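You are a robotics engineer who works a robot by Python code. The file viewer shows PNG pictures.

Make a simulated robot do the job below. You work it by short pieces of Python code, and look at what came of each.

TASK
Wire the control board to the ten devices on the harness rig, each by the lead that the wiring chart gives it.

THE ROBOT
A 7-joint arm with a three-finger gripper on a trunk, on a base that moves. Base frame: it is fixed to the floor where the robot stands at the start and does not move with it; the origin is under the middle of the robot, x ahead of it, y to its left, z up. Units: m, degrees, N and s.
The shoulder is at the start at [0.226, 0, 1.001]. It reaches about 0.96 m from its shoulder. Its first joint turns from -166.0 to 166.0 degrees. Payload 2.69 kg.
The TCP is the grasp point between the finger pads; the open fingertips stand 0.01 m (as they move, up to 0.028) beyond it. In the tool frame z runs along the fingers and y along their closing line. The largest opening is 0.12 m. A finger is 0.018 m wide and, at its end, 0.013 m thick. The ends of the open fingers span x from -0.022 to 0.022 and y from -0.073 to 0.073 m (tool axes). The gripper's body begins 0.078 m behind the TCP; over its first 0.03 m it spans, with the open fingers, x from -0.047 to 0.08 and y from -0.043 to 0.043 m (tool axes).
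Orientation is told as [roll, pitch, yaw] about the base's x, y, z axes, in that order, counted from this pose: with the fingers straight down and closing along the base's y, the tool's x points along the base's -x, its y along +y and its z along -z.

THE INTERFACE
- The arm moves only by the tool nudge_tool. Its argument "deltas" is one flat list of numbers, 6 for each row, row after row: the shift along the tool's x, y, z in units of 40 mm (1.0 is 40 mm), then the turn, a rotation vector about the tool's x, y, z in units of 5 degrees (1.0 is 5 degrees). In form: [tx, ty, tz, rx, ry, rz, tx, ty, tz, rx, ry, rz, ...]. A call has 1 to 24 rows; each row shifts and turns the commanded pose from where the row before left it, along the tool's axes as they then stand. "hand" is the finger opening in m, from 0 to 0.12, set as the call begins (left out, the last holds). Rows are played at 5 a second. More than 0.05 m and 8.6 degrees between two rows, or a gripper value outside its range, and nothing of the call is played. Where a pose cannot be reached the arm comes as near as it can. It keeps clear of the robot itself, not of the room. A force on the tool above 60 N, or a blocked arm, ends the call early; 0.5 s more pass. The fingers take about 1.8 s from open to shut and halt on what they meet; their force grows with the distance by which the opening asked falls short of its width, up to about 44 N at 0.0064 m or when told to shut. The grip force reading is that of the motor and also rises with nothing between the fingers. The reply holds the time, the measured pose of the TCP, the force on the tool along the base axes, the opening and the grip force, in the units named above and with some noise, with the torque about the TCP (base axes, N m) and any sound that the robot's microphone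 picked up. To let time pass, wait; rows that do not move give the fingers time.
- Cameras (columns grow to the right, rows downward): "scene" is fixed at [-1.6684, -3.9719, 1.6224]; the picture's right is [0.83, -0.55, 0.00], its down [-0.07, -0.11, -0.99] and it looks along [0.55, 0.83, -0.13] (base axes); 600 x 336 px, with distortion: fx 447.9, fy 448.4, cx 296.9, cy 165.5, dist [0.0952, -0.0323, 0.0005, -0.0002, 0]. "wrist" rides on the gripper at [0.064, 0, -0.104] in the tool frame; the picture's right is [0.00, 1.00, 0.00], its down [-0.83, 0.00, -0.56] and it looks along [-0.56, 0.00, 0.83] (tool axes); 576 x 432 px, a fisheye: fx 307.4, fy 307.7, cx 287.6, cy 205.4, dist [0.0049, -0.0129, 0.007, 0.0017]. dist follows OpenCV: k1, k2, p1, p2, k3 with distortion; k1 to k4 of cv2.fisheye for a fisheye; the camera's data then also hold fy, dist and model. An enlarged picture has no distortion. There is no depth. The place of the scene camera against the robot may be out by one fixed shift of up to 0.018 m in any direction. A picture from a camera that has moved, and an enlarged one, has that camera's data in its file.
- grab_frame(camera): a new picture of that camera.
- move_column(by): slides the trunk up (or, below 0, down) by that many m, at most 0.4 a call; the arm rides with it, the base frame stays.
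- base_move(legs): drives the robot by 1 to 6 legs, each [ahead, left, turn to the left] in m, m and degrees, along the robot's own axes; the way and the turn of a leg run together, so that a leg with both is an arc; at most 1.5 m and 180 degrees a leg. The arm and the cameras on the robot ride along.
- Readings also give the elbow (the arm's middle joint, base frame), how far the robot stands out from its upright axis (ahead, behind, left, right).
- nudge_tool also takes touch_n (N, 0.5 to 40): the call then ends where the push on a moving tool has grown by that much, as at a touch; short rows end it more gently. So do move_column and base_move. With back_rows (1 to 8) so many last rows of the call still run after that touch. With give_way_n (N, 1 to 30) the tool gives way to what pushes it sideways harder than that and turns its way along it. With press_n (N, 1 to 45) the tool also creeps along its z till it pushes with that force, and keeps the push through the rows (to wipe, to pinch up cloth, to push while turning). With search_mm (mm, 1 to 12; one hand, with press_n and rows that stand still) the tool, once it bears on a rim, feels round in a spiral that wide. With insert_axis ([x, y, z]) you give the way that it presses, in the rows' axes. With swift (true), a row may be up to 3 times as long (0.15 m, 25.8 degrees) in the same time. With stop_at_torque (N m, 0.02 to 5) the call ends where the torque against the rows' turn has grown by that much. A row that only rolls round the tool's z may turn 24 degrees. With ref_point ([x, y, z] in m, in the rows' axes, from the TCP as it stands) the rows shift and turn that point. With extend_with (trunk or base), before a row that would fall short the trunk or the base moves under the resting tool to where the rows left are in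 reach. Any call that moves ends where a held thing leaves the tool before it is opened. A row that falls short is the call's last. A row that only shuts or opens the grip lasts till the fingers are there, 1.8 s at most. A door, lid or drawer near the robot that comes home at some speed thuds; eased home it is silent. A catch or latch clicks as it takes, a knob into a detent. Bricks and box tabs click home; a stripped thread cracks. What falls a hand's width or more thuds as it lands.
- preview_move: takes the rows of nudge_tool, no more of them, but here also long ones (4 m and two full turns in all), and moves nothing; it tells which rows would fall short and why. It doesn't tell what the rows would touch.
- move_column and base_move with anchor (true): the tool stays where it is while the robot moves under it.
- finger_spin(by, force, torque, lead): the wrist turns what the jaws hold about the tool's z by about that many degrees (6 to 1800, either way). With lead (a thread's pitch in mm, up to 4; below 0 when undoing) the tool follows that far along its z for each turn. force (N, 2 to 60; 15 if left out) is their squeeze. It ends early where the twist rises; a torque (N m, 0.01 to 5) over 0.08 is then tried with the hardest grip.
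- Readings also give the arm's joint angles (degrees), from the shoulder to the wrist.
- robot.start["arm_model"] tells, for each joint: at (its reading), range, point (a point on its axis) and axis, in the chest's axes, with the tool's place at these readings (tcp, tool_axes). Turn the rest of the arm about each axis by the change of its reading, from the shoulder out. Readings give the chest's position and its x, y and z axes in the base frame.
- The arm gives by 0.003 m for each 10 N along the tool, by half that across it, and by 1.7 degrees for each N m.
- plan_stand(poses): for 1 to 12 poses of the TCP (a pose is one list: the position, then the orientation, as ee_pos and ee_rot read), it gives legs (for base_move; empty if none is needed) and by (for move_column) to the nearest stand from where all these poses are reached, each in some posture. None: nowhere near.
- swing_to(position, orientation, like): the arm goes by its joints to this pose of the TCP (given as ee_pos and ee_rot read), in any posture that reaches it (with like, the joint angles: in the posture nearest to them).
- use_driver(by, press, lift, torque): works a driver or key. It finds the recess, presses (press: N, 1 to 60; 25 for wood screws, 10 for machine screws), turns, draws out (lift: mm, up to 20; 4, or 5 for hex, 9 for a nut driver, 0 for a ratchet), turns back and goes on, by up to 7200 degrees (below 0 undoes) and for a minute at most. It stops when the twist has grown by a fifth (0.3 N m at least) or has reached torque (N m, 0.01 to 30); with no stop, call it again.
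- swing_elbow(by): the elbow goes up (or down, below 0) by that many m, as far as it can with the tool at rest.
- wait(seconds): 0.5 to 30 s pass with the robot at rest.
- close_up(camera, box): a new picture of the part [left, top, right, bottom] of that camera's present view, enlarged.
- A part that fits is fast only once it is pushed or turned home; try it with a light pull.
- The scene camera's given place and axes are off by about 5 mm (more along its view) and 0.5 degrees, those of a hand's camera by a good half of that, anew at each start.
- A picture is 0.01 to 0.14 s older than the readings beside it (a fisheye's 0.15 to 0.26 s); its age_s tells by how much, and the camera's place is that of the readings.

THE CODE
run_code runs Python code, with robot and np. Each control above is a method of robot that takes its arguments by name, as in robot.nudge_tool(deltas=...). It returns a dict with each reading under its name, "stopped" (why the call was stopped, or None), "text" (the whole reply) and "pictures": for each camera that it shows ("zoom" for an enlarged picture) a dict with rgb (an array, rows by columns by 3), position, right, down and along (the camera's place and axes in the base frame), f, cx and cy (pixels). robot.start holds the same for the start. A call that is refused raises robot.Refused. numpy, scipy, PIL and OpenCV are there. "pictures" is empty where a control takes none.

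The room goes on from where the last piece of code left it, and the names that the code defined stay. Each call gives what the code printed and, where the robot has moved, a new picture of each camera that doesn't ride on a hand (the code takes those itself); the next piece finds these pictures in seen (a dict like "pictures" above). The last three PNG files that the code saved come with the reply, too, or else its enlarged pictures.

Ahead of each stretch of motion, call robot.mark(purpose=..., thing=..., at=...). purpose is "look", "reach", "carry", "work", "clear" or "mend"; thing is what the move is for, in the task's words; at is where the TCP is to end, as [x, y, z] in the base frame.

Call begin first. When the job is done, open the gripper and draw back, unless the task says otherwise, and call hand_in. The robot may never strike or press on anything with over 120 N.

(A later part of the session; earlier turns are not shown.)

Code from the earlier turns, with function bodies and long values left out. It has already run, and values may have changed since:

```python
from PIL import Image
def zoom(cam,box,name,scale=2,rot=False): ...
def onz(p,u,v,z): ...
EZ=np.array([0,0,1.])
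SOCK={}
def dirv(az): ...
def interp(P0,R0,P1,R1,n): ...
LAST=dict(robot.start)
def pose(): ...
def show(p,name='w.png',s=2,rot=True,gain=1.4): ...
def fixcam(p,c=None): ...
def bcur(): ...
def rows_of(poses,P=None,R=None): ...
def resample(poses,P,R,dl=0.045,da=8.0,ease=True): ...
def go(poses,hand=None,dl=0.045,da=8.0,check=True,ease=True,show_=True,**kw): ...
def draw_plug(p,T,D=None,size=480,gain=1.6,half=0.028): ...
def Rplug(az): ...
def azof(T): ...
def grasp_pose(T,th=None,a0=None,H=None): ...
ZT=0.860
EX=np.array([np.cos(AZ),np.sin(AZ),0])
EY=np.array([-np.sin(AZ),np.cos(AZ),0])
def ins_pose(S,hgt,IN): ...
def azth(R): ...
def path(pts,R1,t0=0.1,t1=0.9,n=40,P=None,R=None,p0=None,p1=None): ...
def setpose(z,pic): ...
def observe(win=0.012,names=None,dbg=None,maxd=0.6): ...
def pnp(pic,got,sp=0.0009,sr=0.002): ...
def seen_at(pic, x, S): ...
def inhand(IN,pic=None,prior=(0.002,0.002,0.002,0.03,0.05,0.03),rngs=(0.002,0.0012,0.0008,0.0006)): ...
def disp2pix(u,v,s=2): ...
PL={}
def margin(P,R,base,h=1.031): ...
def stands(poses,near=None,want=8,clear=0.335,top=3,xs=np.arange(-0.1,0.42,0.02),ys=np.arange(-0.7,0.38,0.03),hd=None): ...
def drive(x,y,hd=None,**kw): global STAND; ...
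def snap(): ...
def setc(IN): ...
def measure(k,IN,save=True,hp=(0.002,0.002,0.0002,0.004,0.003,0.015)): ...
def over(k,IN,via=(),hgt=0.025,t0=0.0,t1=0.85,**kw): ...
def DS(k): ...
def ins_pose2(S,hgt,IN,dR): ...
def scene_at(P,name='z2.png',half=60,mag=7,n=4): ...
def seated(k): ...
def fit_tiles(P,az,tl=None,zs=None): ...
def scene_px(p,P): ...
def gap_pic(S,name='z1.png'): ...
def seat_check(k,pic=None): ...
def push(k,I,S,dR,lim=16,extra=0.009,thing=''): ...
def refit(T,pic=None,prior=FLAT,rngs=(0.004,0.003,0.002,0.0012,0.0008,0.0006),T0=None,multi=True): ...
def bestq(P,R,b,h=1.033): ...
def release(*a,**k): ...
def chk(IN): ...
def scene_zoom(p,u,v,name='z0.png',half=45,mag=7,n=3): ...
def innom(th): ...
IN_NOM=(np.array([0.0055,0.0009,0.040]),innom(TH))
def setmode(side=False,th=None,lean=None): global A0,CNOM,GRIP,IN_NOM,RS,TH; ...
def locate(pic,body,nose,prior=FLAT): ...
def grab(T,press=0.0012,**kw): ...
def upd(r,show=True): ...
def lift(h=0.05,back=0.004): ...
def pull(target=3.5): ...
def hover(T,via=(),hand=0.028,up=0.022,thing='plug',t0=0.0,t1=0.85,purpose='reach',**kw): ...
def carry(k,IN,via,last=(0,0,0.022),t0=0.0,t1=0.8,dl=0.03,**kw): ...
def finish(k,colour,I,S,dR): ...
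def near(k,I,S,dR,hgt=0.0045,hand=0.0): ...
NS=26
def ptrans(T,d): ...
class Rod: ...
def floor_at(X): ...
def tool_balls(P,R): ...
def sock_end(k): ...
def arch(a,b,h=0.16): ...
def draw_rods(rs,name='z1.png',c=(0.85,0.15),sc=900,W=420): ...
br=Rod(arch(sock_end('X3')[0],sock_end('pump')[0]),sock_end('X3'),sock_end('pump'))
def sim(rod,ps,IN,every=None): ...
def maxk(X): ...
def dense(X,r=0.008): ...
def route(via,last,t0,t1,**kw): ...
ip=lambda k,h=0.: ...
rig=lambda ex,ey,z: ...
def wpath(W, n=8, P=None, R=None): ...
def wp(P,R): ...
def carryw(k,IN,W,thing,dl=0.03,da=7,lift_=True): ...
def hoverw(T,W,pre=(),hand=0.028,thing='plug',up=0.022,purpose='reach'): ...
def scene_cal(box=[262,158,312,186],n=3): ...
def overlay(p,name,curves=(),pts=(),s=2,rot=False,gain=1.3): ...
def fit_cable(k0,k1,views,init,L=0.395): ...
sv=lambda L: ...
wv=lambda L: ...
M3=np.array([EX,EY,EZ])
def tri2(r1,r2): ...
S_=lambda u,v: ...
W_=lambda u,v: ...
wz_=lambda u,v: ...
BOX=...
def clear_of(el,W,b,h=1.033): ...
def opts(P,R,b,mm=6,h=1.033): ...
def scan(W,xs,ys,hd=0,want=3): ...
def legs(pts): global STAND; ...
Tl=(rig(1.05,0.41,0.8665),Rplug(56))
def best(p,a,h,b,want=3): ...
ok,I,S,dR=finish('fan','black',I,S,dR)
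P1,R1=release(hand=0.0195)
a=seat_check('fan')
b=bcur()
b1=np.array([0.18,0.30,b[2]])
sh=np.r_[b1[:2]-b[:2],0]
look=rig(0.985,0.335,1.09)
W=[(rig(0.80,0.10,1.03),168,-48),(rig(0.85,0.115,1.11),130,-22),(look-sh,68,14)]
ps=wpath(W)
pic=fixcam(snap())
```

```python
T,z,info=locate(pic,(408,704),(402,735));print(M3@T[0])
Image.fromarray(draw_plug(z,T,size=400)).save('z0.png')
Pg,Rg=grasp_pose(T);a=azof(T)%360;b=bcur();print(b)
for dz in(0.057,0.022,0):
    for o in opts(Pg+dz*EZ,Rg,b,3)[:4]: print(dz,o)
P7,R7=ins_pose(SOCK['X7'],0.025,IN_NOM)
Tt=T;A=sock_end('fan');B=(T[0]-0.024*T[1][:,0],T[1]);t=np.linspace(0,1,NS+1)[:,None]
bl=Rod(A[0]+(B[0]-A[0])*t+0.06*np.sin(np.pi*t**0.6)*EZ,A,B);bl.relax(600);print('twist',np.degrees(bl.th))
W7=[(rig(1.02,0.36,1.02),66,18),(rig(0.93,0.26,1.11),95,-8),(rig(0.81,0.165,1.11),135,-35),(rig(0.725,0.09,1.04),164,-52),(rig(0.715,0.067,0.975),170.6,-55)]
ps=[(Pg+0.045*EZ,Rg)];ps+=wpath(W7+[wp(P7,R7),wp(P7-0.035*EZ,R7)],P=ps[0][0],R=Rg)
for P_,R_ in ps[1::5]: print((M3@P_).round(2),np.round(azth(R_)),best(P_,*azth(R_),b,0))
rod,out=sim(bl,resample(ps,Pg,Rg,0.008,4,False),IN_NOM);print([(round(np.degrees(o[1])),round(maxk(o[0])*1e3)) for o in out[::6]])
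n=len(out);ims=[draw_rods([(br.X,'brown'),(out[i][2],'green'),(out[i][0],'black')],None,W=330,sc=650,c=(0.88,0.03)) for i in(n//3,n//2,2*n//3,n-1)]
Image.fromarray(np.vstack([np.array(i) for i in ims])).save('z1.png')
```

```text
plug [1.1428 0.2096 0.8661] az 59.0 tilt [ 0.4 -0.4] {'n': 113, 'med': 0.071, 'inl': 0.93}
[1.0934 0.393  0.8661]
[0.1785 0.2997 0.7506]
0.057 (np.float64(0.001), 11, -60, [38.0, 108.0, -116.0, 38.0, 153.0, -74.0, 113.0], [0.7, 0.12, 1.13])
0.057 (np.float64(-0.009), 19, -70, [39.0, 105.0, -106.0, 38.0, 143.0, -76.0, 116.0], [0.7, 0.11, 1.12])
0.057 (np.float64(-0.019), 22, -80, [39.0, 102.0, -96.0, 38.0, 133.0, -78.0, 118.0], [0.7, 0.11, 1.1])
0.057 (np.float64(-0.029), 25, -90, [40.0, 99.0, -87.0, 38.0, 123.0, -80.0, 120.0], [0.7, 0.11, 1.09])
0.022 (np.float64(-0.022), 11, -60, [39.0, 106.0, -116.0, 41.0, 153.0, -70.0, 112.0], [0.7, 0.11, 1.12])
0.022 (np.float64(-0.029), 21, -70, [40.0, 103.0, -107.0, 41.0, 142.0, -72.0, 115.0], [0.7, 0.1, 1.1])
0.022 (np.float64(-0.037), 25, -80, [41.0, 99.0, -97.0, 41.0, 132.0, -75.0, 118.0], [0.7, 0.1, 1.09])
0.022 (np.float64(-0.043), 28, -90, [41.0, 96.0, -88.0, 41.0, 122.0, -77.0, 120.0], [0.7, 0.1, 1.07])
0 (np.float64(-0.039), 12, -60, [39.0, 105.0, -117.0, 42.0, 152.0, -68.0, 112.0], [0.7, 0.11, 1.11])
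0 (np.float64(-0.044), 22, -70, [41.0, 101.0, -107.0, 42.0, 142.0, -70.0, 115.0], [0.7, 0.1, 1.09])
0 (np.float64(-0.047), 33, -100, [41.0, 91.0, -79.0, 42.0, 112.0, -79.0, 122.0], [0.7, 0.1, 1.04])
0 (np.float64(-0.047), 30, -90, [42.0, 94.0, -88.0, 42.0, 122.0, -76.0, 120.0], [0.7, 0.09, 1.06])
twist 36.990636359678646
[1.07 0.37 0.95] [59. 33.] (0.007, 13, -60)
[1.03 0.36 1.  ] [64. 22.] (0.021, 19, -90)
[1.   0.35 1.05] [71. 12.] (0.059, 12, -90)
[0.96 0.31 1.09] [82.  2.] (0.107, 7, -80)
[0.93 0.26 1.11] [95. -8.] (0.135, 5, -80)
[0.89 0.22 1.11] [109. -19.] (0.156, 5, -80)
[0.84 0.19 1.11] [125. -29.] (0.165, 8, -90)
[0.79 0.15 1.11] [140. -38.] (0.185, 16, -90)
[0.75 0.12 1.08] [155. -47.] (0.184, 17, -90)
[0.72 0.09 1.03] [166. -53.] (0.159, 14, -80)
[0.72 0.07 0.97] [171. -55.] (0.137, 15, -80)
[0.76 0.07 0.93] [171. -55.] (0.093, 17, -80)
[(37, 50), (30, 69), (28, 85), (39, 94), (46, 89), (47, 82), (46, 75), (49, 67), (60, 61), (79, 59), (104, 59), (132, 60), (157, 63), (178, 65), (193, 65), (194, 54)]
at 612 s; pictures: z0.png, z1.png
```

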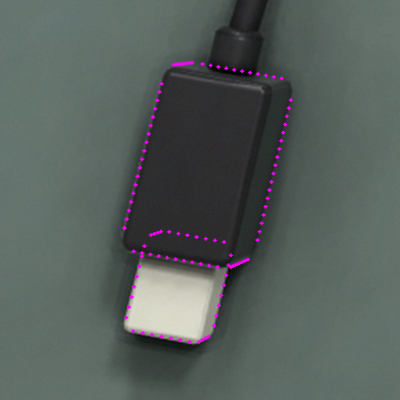

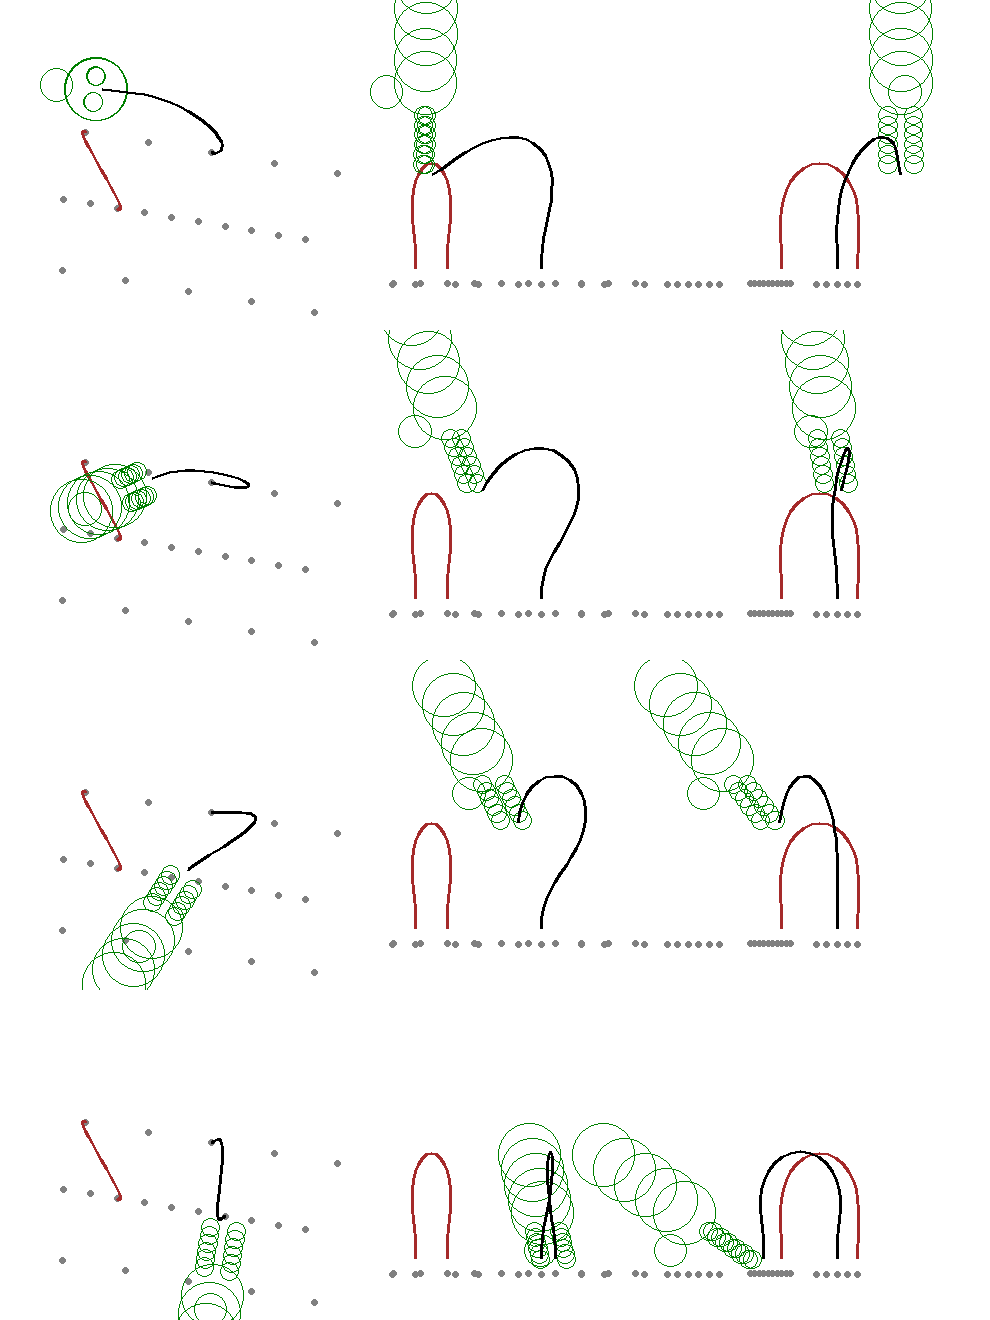

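```python
robot.mark(purpose='reach',thing='black lead, second plug',at=Pg.tolist())
r=go(wpath([(Pg+[0,0,0.075]-0.012*dirv(a),a,31)]),hand=0.028,dl=0.035)
print(M3@np.array(r['elbow']))
if r['elbow'][2]<1.115:
    r=upd(robot.swing_elbow(by=float(1.135-r['elbow'][2])));print(M3@np.array(r['elbow']))
p=zoom('scene',[255,145,335,190],'z1.png',1.8)
```

```text
t=613.8 pos [1.1234, 0.176, 0.9701] rot [0.2, 30.8, -120.6] F [0.1, 0.1, -0.1] M [-0.01, -0.04, 0.03] gap 0.028 gf 0.1 | q [37, 95, -68, 35, 101, -90, 122] el [0.72, 0.12, 1.08] h 1.0369 | stop: None
    ["joints allow a turn about the tool's z of: [50.0, -290.0]"]
[0.6873 0.2331 1.0788]
t=615.4 pos [1.1233, 0.1758, 0.9692] rot [0.3, 31.0, -120.7] F [1.1, 1.0, -0.4] M [-0.04, 0.0, 0.01] gap 0.028 gf 0.1 | q [36, 108, -112, 35, 146, -79, 115] el [0.7, 0.13, 1.14] h 1.0374 | stop: None
[0.6738 0.2406 1.1364]
at 615 s; pictures: scene, z1.png
```

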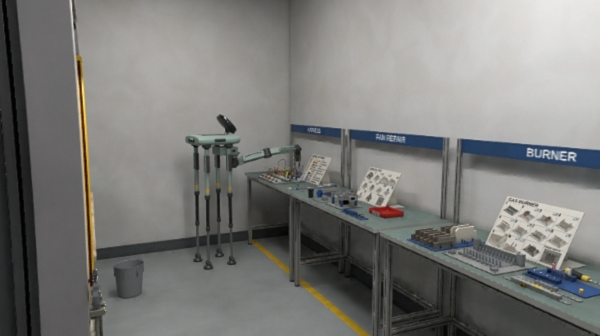

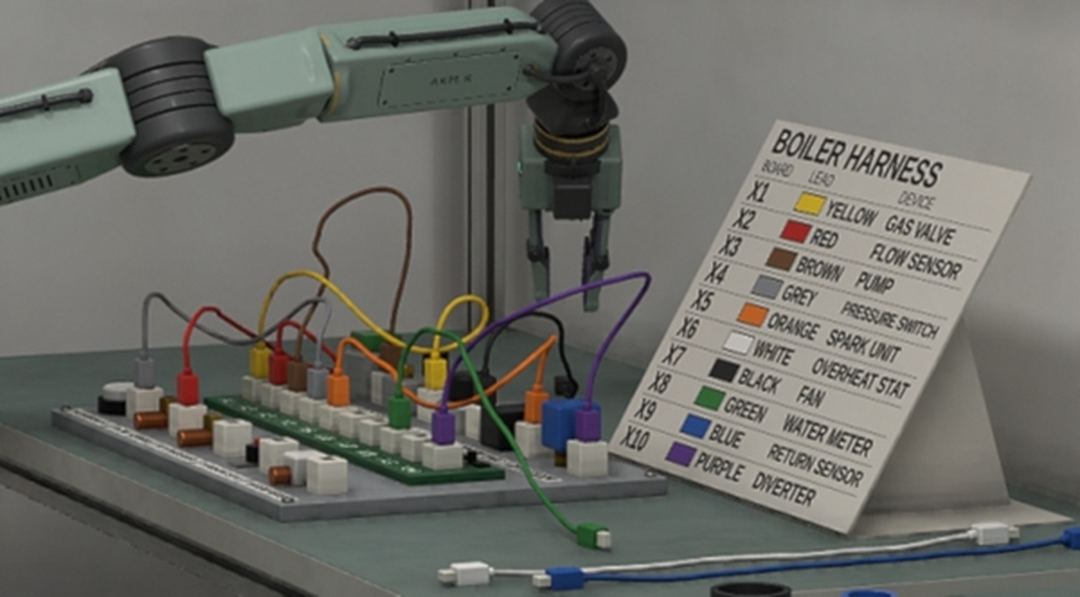

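```python
T=hover(T,thing='black lead, second plug',t0=0,t1=0.8)
IN=grab(T)
p=zoom('scene',[255,145,335,190],'z1.png',1.8)
```

```text
t=616.3 pos [1.1277, 0.1854, 0.9189] rot [-0.5, 35.0, -121.3] F [-0.2, 0.1, -0.2] M [-0.02, -0.01, -0.05] gap 0.028 gf 0.0 | q [40, 102, -104, 41, 139, -73, 116] el [0.7, 0.1, 1.1] h 1.0358 | stop: None
    ["joints allow a turn about the tool's z of: [60.0, -290.0]"]
plug [1.1422 0.2075 0.865 ] az 59.3 tilt [0.4 0. ] {'n': 112, 'med': 0.057, 'inl': 0.91}
touch dz 1.9 stopped in row 12: t
t=620.9 pos [1.1289, 0.1828, 0.8947] rot [0.1, 35.0, -120.7] F [0.3, -0.4, 2.7] M [0.0, -0.02, 0.03] gap 0.0161 gf 20.9 | q [41, 100, -104, 42, 138, -71, 115] el [0.7, 0.1, 1.09] h 1.0358 | stop: None
    ['mean force: [-0.09, -0.41, 1.96]', "joints allow a turn about the tool's z of: [60.0, -290.0]"]
plug [1.1446 0.2081 0.8644] az 60.3 tilt [ 0.4 -0.6] {'n': 79, 'med': 0.097, 'inl': 0.86}
in hand a,b,c [ 29.78  -0.56 -30.34] nom [ 27.9  -0.9 -29.1] rot [-0.5 -0.4  1.1]
at 621 s; pictures: scene, z0.png, z2.png, z1.png
```

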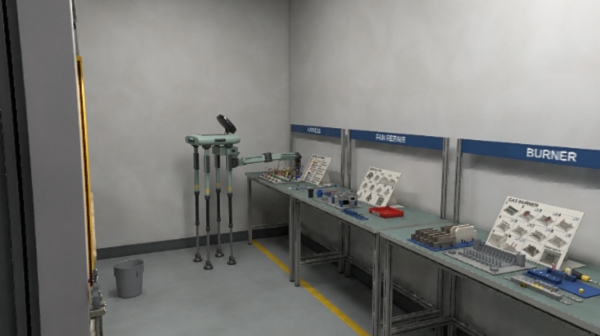

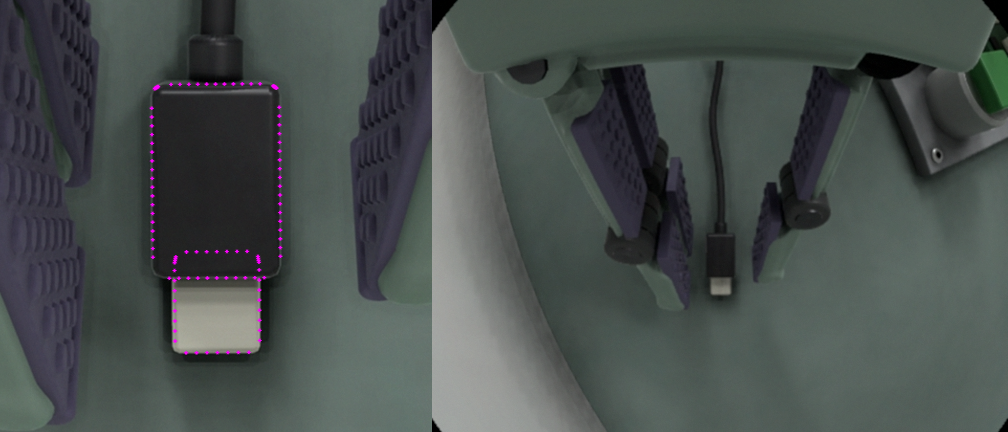

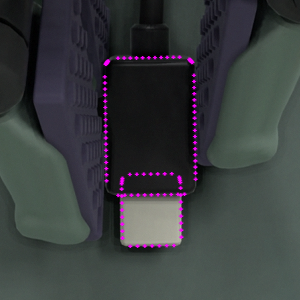

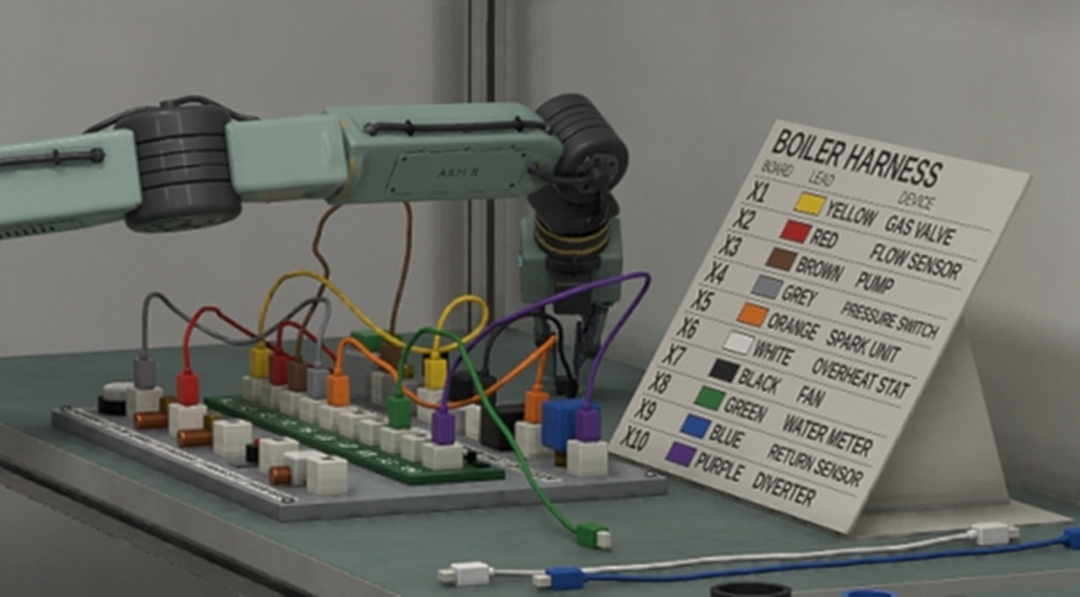

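```python
W7=[(rig(1.03,0.345,1.02),66,18),(rig(0.94,0.245,1.105),95,-10),(rig(0.82,0.155,1.10),136,-37),(rig(0.735,0.088,1.035),164,-52),(rig(0.725,0.067,0.978),170.6,-55)]
I,S,dR=carryw('X7',IN,W7,'black lead to X7')
p=zoom('scene',[255,145,335,190],'z1.png',1.8)
```

```text
t=625.4 pos [0.9132, 0.0554, 1.1025] rot [0.2, -21.9, -68.0] F [0.7, -0.1, -1.3] M [-0.03, 0.01, 0.0] gap 0.0161 gf 20.8 | q [70, 121, -79, 85, 98, -101, 86] el [0.55, 0.03, 1.23] h 1.0364 | stop: None
    ["joints allow a turn about the tool's z of: [30.0, -250.0]"]
t=629.2 pos [0.759, -0.0644, 0.9628] rot [0.6, -54.7, -9.9] F [-0.3, 0.1, 0.6] M [-0.02, 0.02, 0.03] gap 0.0161 gf 20.7 | q [116, 60, -60, 128, 73, -76, 8] el [0.29, 0.0, 0.87] h 1.0324 | stop: None
    ["joints allow a turn about the tool's z of: [170.0, -60.0]"]
in hand [ 7.41  0.86 40.63] rot [-0.  -0.   0.2] {'n': 78, 'med': 0.074, 'inl': 0.91}
pnp ['X6', 'X7', 'X9'] [0.07 0.16 0.04] | block-pnp [ 0.24  0.09 -0.25] 89 0.97 | tip-pnp [ 2.29 -5.46 22.47]
at 630 s; pictures: scene, z0.png, z1.png
```

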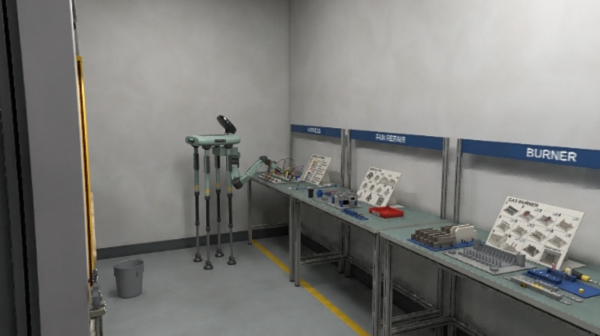

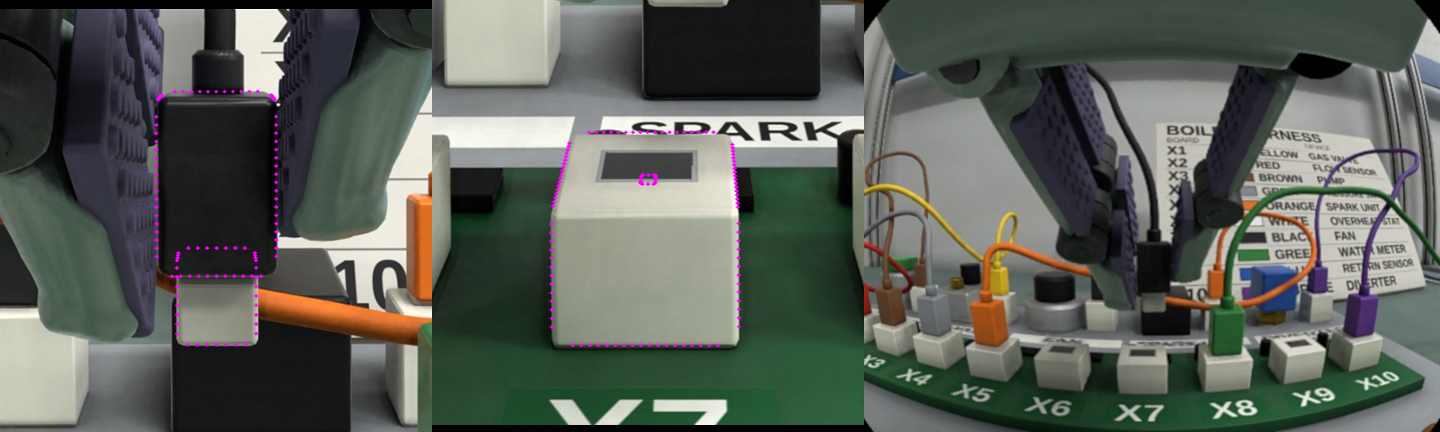

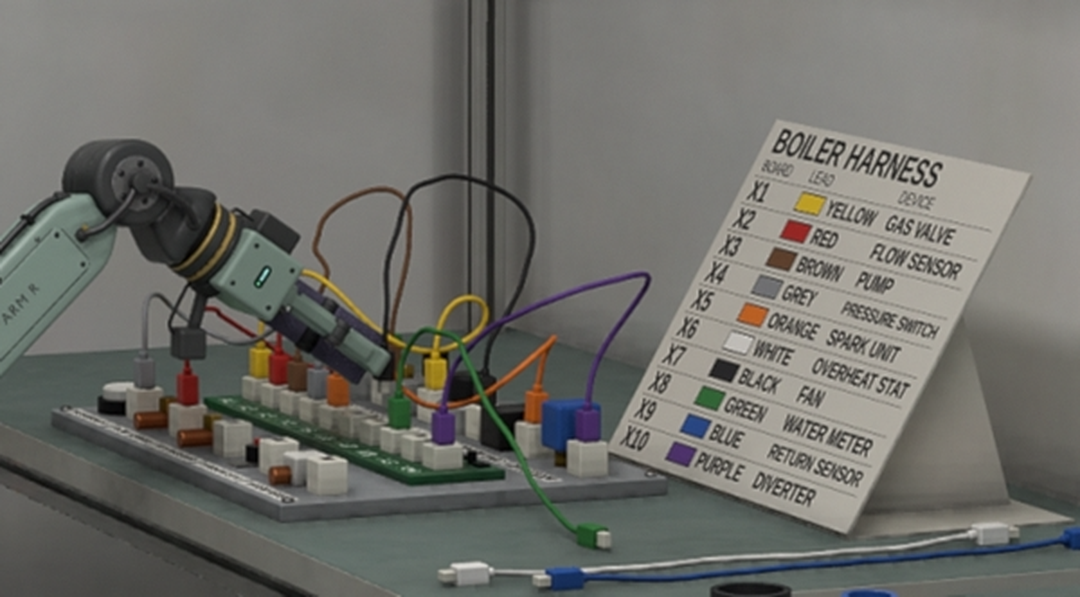

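```python
ok,I,S,dR=finish('X7','black',I,S,dR)
```

```text
in hand [ 7.39  0.86 40.58] rot [ 0.  -0.1  0.4] {'n': 79, 'med': 0.073, 'inl': 0.84}
pnp ['X7', 'X9'] [0.02 0.02] | block-pnp [ 0.55 -0.21 -0.65] 72 1.0 | tip-pnp [-1.27  1.46  4.98]
t=635.4 pos [0.7565, -0.0582, 0.9285] rot [0.6, -56.8, -9.9] F [-2.6, 1.3, 2.6] M [0.02, 0.04, 0.01] gap 0.0161 gf 43.8 | q [120, 53, -64, 130, 68, -75, 4] el [0.29, 0.02, 0.83] h 1.0301 | stop: stopped in row 18: the force on the tool changed by as much as was asked; the commanded pose now lies on the row's line, as far along as the tool got
    ["joints allow a turn about the tool's z of: [180.0, 0.0]", 'heard: snap', "stopped in row 18: the force on the tool changed by as much as was asked; the commanded pose now lies on the row's line, as far along as the tool got"]
tip depth mm 11.0
snap True
pull 6.2 N after 2.6 mm []
at 637 s; pictures: scene, z0.png, z1.png
```

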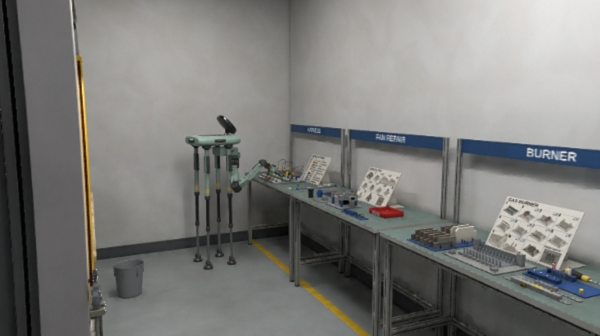

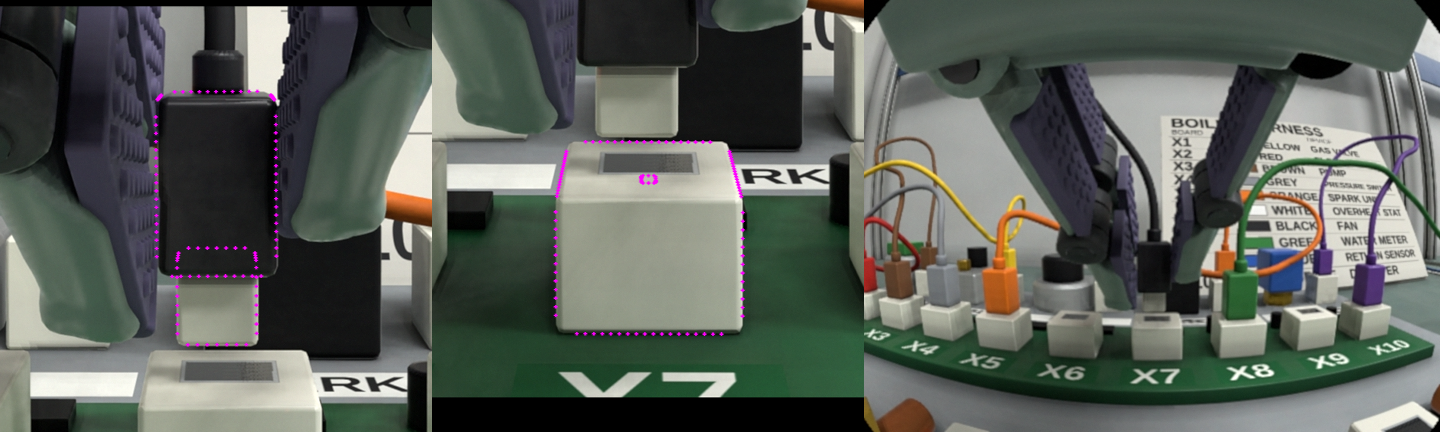

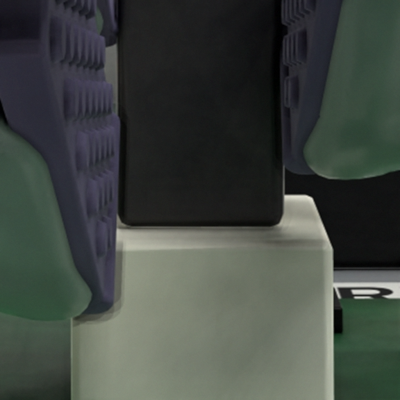

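```python
def pull(target=3.2):
    f=LAST['wrist_force'][2] if LAST['stopped'] else LAST.get('mean force',LAST['wrist_force'])[2]
    for i in range(4):
        P,R=pose();d=min(0.008 if f>8 else 0.004,(f+target)*(0.0005 if f>8 else 0.00036))
        r=upd(robot.nudge_tool(deltas=rows_of(interp(P,R,P+d*EZ,R,3))+[0.]*18),False)
        f=r['mean force'][2];print('pull %.1f N after %.1f mm'%(-f,d*1e3),[l for l in r['text'].split('\n') if 'heard' in l])
        assert 'pop' not in r['text']
        if f<-1.8:break
    return -f
BOX[1]=((0.78,0.23,0.86),(0.90,0.34,1.085));BOX.append(((0.77,0.04,0.86),(0.92,0.13,1.09)))
gp=lambda T,dz=0:(grasp_pose(T)[0]+dz*EZ,azof(T)%360,35 if dz==0 else 31)
ip=lambda k:wp(*ins_pose(SOCK[k],0,IN_NOM))
items=dict(blue=gp(PL['blueN']),blueH=gp(PL['blueN'],0.057),white=gp(PL['whiteN']),whiteH=gp(PL['whiteN'],0.057),hang=(rig(0.73,-0.33,1.305),85,67),lay=(rig(0.70,0.02,0.985),96,33),X9=ip('X9'),X6=ip('X6'),
  b2=gp((rig(0.72,-0.36,0.8665),Rplug(252))),ret=ip('return'),w2=gp((rig(0.66,-0.22,0.8665),Rplug(240))),over=ip('over'),g2=gp((rig(0.79,-0.32,0.8665),Rplug(268))),water=ip('water'))
print(list(items))
for y in(-0.7,-0.6,-0.5,-0.4,-0.3,-0.2):
    for x in(-0.15,-0.08,-0.01,0.06):
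        print(x,y,[ (lambda t:t[1] if t else None)(best(p,a,h,(x,y,0),0)) for p,a,h in items.values()])
```

```text
['blue', 'blueH', 'white', 'whiteH', 'hang', 'lay', 'X9', 'X6', 'b2', 'ret', 'w2', 'over', 'g2', 'water']
-0.15 -0.7 [4, 4, 11, 9, 20, None, None, None, None, None, None, None, None, 20]
-0.08 -0.7 [13, 8, 16, 12, 16, None, 23, None, 7, None, None, 24, 4, 17]
-0.01 -0.7 [16, 11, 19, 16, 12, 24, 22, None, 7, None, None, 18, 8, 11]
0.06 -0.7 [19, 16, 22, 17, 7, 12, 17, None, 6, None, 7, 15, 7, 10]
-0.15 -0.6 [4, 4, 10, 8, 20, None, 31, None, 8, None, None, 22, None, 17]
-0.08 -0.6 [11, 8, 14, 12, 21, 30, 24, None, 8, 25, 3, 18, 10, 14]
-0.01 -0.6 [13, 11, 15, 12, 18, 17, 18, 28, 6, 18, 7, 11, 6, 7]
0.06 -0.6 [14, 11, 20, 17, 13, 10, 13, 21, 7, 16, 7, 10, 7, 7]
-0.15 -0.5 [1, 1, 10, 5, 17, 28, 27, 25, 10, 24, 3, 18, 13, 16]
-0.08 -0.5 [8, 6, 10, 8, 23, 27, 22, 26, 6, 19, 7, 16, 9, 14]
-0.01 -0.5 [9, 7, 15, 10, 20, 17, 16, 20, 7, 12, 6, 9, 9, 7]
0.06 -0.5 [13, 10, 13, 11, 15, 9, 12, 16, 5, 10, 7, 7, 7, 4]
-0.15 -0.4 [None, None, 8, 5, None, 27, 27, 31, 8, 20, 7, 18, 13, 20]
-0.08 -0.4 [7, 5, 9, 6, 17, 29, 23, 25, 9, 16, 5, 15, 11, 13]
-0.01 -0.4 [8, 5, 9, 7, 19, 21, 15, 17, 6, 10, 8, 9, 8, 9]
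0.06 -0.4 [8, 5, 12, 9, 15, 15, 13, 14, 4, 7, 6, 4, 5, 2]
-0.15 -0.3 [None, None, 2, 2, None, 28, 30, 29, 11, 20, 8, 22, 15, 20]
-0.08 -0.3 [3, 2, 8, 3, None, 29, 23, 24, 9, 15, 6, 13, 11, 9]
-0.01 -0.3 [8, 2, 9, 4, 9, 25, 20, 17, 6, 10, 7, 10, 9, None]
0.06 -0.3 [7, 4, 7, 4, 10, 20, 10, 14, 5, 4, 5, 3, 8, None]
-0.15 -0.2 [None, None, None, None, None, 24, 32, 31, 14, 23, 7, 23, 17, 16]
-0.08 -0.2 [None, None, 6, 3, None, 28, 27, 23, 10, 15, 8, 11, 15, 4]
-0.01 -0.2 [5, 4, 7, 3, None, 31, 14, 21, 8, 12, 6, None, 13, None]
0.06 -0.2 [7, 2, 7, 4, None, 28, 2, 13, 8, 4, 4, None, 12, None]
at 637 s; pictures: none, as the robot has not moved
```

```python
P1,R1=release(hand=0.0215)
r=go([(P1,R1)],dl=0.03,show_=False)
a=seat_check('X7');Image.fromarray(a).save('z1.png')
Pg,Rg=grasp_pose(PL['blueN'])
robot.mark(purpose='reach',thing='blue lead, first plug',at=Pg.tolist())
r=go(wpath([(rig(0.695,0.06,1.0),171,-47),(rig(0.69,0.02,1.06),171,-28)]),hand=0.028)
r=drive(0.02,0.02,anchor=True)
print(bcur())
```

```text
X7 plug-block mm [-0.18 -0.02 -0.38] tilt [-0.2  0.8 -0.5] 0.99 0.89
t=640.6 pos [0.6827, -0.0903, 1.0617] rot [0.4, -28.2, -9.0] F [-0.7, -0.1, -0.9] M [0.0, 0.0, -0.01] gap 0.028 gf 0.1 | q [113, 89, -51, 108, 100, -99, 8] el [0.29, -0.04, 1.04] h 1.0275 | stop: None
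    ["joints allow a turn about the tool's z of: [140.0, -180.0]"]
t=647.7 pos [0.6849, -0.0919, 1.0621] rot [0.1, -28.4, -9.0] F [-0.5, -0.1, 0.0] M [0.02, 0.0, 0.0] gap 0.028 gf 0.1 | q [82, 106, -59, 121, 98, -90, 54] el [0.33, -0.31, 1.15] h 1.0325 | stop: None
[0.022  0.0166 0.8766]
at 648 s; pictures: scene, z1.png
```

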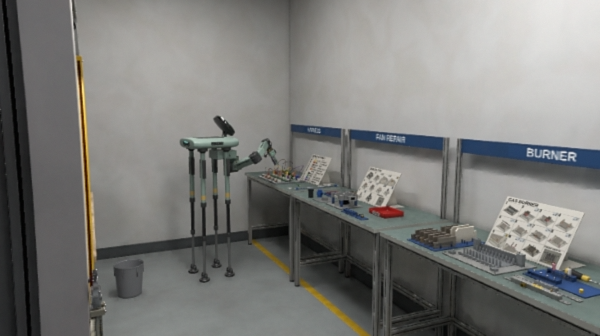

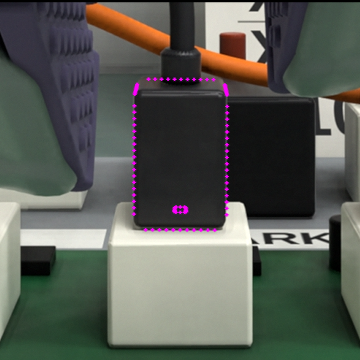

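```python
r=drive(-0.05,-0.46,0.)
print(bcur(),M3@pose()[0])
pic=fixcam(snap());show(pic)
```

```text
t=651.9 pos [0.6056, -0.5765, 1.0621] rot [0.2, -28.4, -9.9] F [-1.0, -0.7, 0.0] M [-0.02, 0.01, -0.01] gap 0.028 gf 0.0 | q [82, 106, -59, 121, 98, -90, 54] el [0.25, -0.79, 1.15] h 1.0323 | stop: None
[-0.0577 -0.4566 -0.1089] [ 0.6914 -0.4701  1.0621]
at 652 s; pictures: scene, w.png
```

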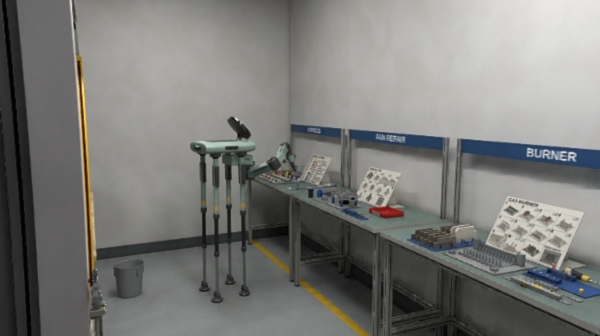

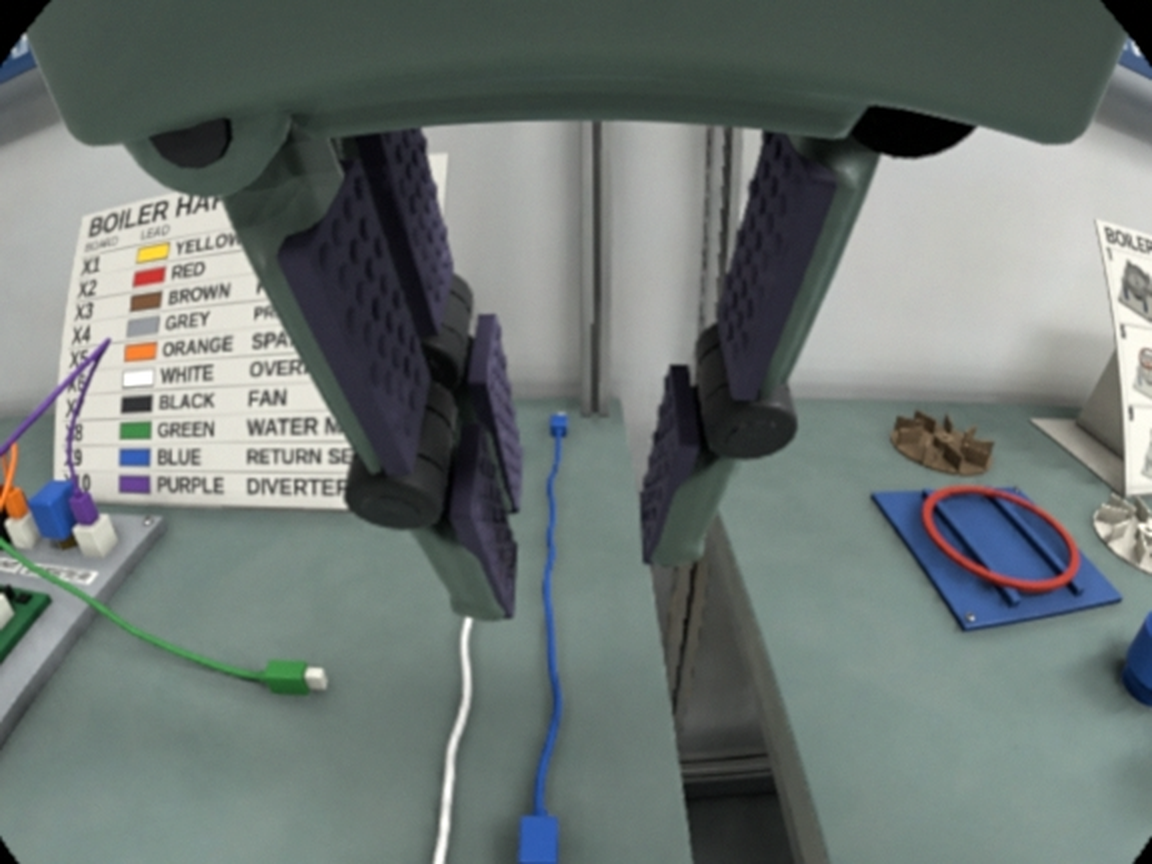

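```python
Tg,z,info=locate(pic,(286,677),(316,678));PL['green2']=Tg;print(M3@Tg[0])
print('right edge',M3@onz(pic,*disp2pix(675,750),ZT),'blue',M3@PL['blueN'][0],M3@onz(pic,*disp2pix(539,835),0.8665))
T=hoverw(PL['blueN'],[(rig(0.70,-0.46,1.0),171,8)],thing='blue lead, first plug')
IN=grab(T)
```

```text
plug [ 0.7392 -0.4425  0.8651] az -94.4 tilt [0.1 0. ] {'n': 100, 'med': 0.075, 'inl': 0.87}
[ 0.8015 -0.3162  0.8651]
right edge [ 0.7646 -0.5174  0.86  ] blue [ 0.6954 -0.4541  0.8665] [ 0.7144 -0.4524  0.8665]
t=654.6 pos [0.6392, -0.5658, 0.916] rot [-0.2, 35.2, -9.7] F [0.4, -1.5, -0.4] M [0.0, 0.06, -0.04] gap 0.028 gf 0.1 | q [48, 108, -103, 72, 130, -113, 34] el [0.43, -0.69, 1.14] h 1.0327 | stop: None
    ["joints allow a turn about the tool's z of: [150.0, -200.0]"]
plug [ 0.614  -0.5603  0.8656] az 170.8 tilt [ 0.1 -0.1] {'n': 113, 'med': 0.025, 'inl': 1.0}
touch dz 0.2 stopped in row 13: t
t=659.4 pos [0.6423, -0.5674, 0.895] rot [0.4, 35.0, -9.3] F [0.6, 0.2, 2.2] M [0.06, -0.01, -0.03] gap 0.0157 gf 20.2 | q [47, 107, -105, 72, 129, -112, 33] el [0.43, -0.69, 1.13] h 1.0313 | stop: None
    ['mean force: [0.07, 0.32, 2.0]', "joints allow a turn about the tool's z of: [150.0, -200.0]"]
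plug [ 0.6139 -0.5618  0.8668] az 171.1 tilt [0.  0.2] {'n': 79, 'med': 0.022, 'inl': 0.99}
in hand a,b,c [ 28.96  -0.68 -28.21] nom [ 27.9  -0.9 -29.1] rot [ 0.5 -0.   0.6]
at 659 s; pictures: scene, z0.png, z2.png
```

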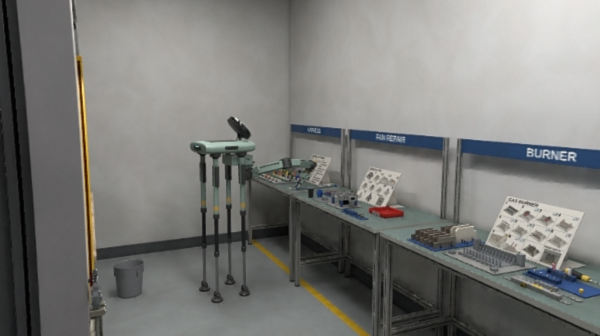

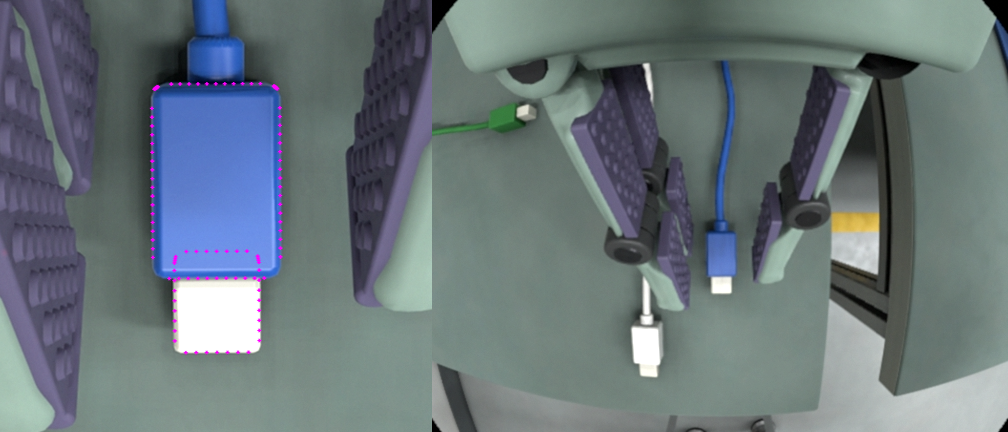

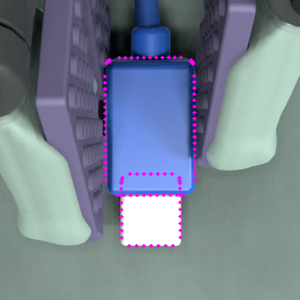

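```python
Px,Rx=ins_pose(SOCK['X9'],0.025,IN);L=lift(0.045);b=bcur()
W=[(rig(0.735,-0.45,0.99),150,28),(rig(0.765,-0.435,1.08),115,32),(rig(0.79,-0.415,1.2),93,48),(rig(0.785,-0.39,1.30),86,63),(rig(0.735,-0.335,1.315),85,67)]
ps=wpath(W,P=L[-1][0],R=L[-1][1])
print([(lambda t:t[1] if t else None)(best(P_,*azth(R_),b,0)) for P_,R_ in ps[1::3]])
tx=robot.preview_move(deltas=rows_of(L+ps[1::2]))['text'];assert tx.startswith('every'),tx
robot.mark(purpose='carry',thing='blue lead to X9',at=Px.tolist())
r=go(L,dl=0.015,show_=False)
r=go(ps,dl=0.025)
r=upd(robot.wait(seconds=3.0),False)
p=zoom('scene',[265,140,345,195],'z1.png',1.8)
pic=fixcam(snap());show(pic,s=1.5)
```

```text
[6, 6, 7, 7, 6, 6, 7, 6, 7, 7, 8, 11, 17]
t=665.7 pos [0.6695, -0.4488, 1.3138] rot [0.2, 67.0, -95.0] F [0.3, -0.5, -0.5] M [-0.01, 0.01, -0.01] gap 0.0157 gf 20.7 | q [50, 104, -43, 66, 141, -93, 142] el [0.41, -0.7, 1.14] h 1.0327 | stop: None
    ["joints allow a turn about the tool's z of: [40.0, -320.0]"]
at 669 s; pictures: scene, z1.png, w.png
```

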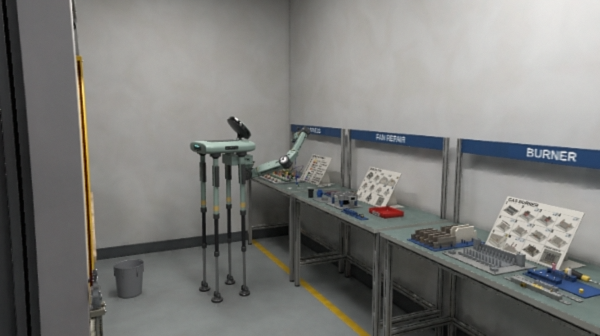

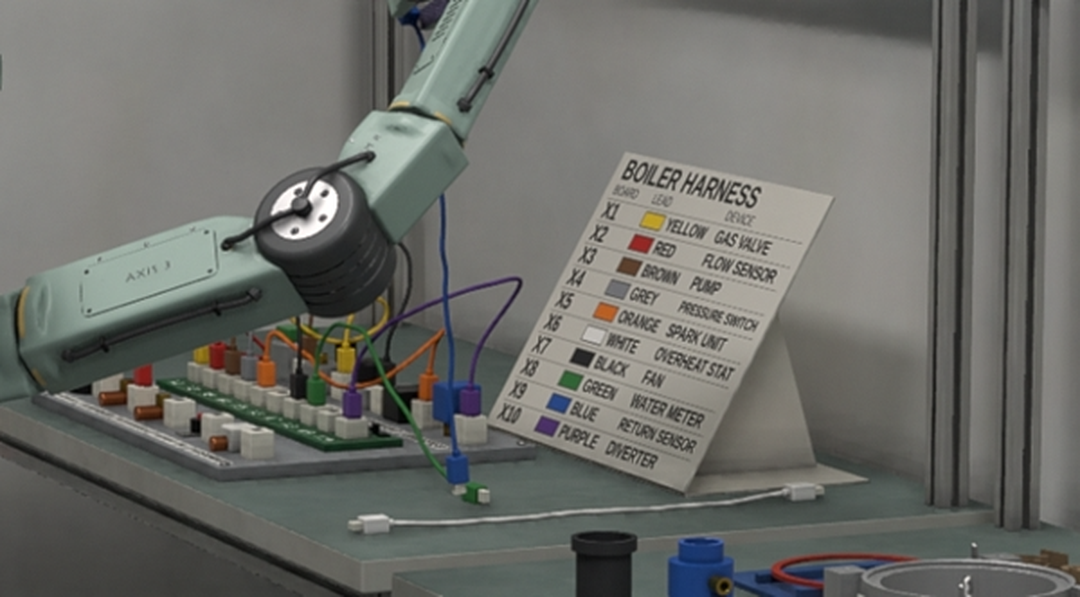

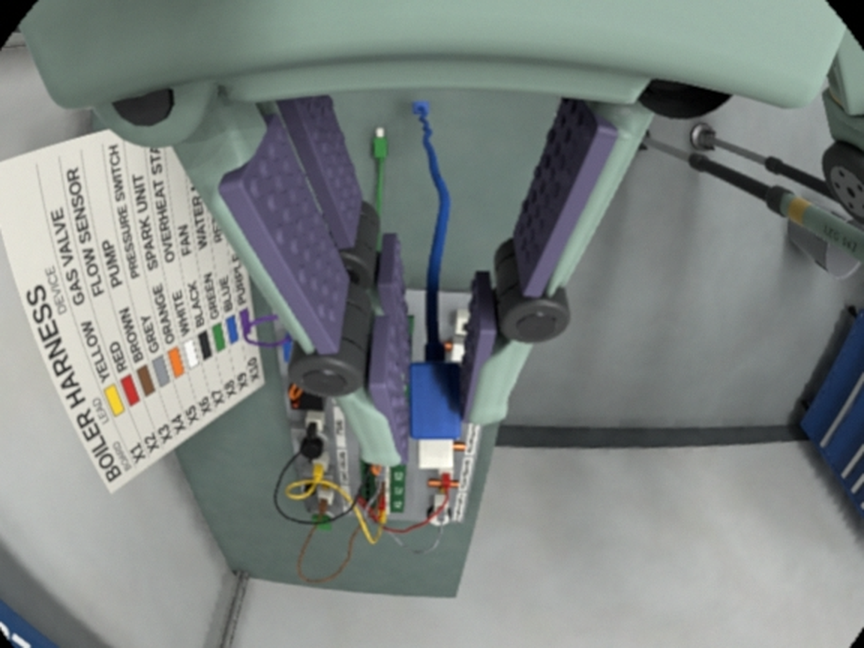

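```python
q=onz(pic,575.5-421/1.5,431.5-107/1.5,0.92);print(M3@q)
ex=0.735-(float(q@EX)-0.735)*0.5;e0=float(q@EY)
LAY=[(rig(ex,e0+0.055,1.278),85,66),(rig(0.73,e0+0.14,1.235),86,60),(rig(0.728,e0+0.225,1.175),88,52),(rig(0.725,e0+0.305,1.10),91,43),(rig(0.722,e0+0.365,1.035),94,36),(rig(0.72,e0+0.40,0.988),96,33)]
r=go(wpath(LAY),dl=0.025,da=6)
p=zoom('scene',[255,150,335,195],'z1.png',1.8)
```

```text
[ 0.7514 -0.3635  0.92  ]
t=675.4 pos [0.7168, -0.083, 0.9874] rot [-0.2, 33.0, -84.2] F [-0.2, -0.4, 0.3] M [-0.01, 0.0, -0.01] gap 0.0157 gf 20.5 | q [11, 100, -80, 69, 116, -76, 143] el [0.52, -0.49, 1.1] h 1.0317 | stop: None
    ["joints allow a turn about the tool's z of: [30.0, -310.0]"]
at 676 s; pictures: scene, z1.png
```

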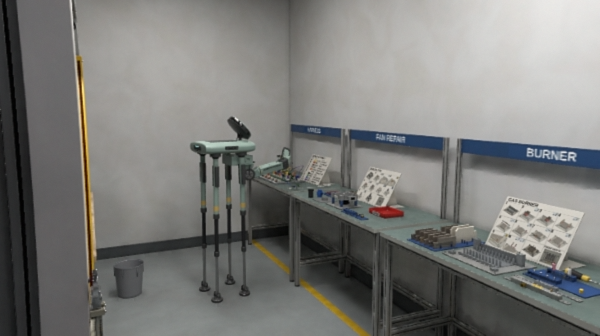

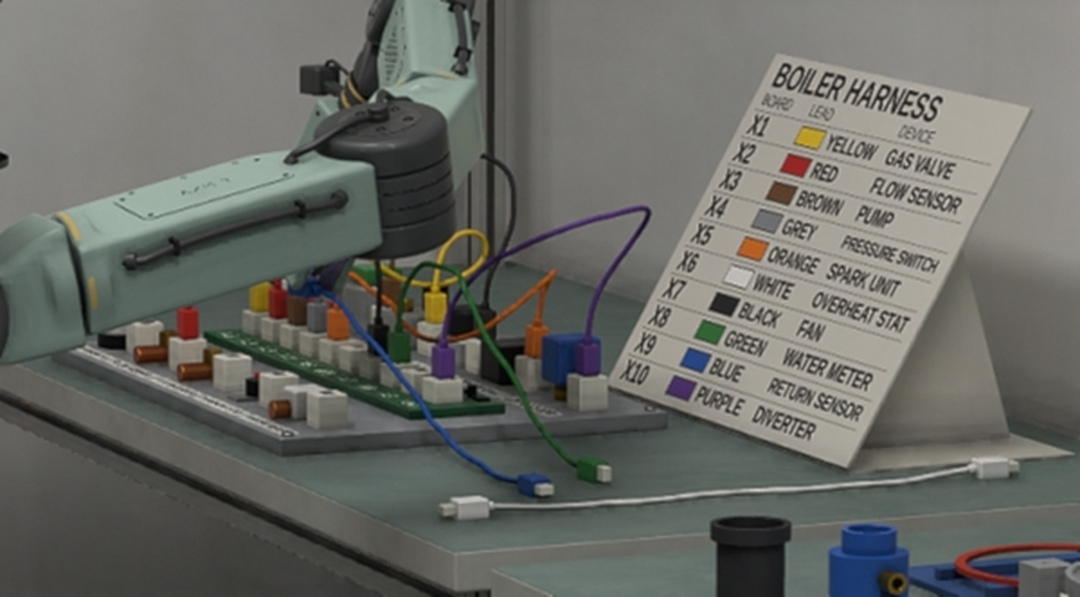

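```python
W=[(rig(0.71,0.018,0.995),125,3),(rig(0.703,-0.005,0.99),156,-35),(rig(0.72,-0.0175,0.97),170,-54)]
I,S,dR=carryw('X9',IN,W,'blue lead to X9',lift_=False,dl=0.025)
p=zoom('scene',[255,150,335,195],'z1.png',1.8)
```

```text
t=679.7 pos [0.7448, -0.1399, 0.9666] rot [0.0, -54.9, -9.1] F [-0.3, 0.3, 0.6] M [-0.01, 0.0, -0.02] gap 0.0157 gf 20.9 | q [7, 109, -97, 98, 54, -91, 102] el [0.51, -0.47, 1.15] h 1.0311 | stop: None
    ["joints allow a turn about the tool's z of: [150.0, -280.0]"]
in hand [ 7.49  1.08 40.68] rot [ 0.  -0.1 -0.8] {'n': 80, 'med': 0.093, 'inl': 0.9}
pnp ['X6', 'X9'] [0. 0.] | block-pnp [-0.25 -0.05 -0.25] 89 1.0 | tip-pnp [ 0.64  1.73 26.7 ]
at 680 s; pictures: scene, z0.png, z1.png
```

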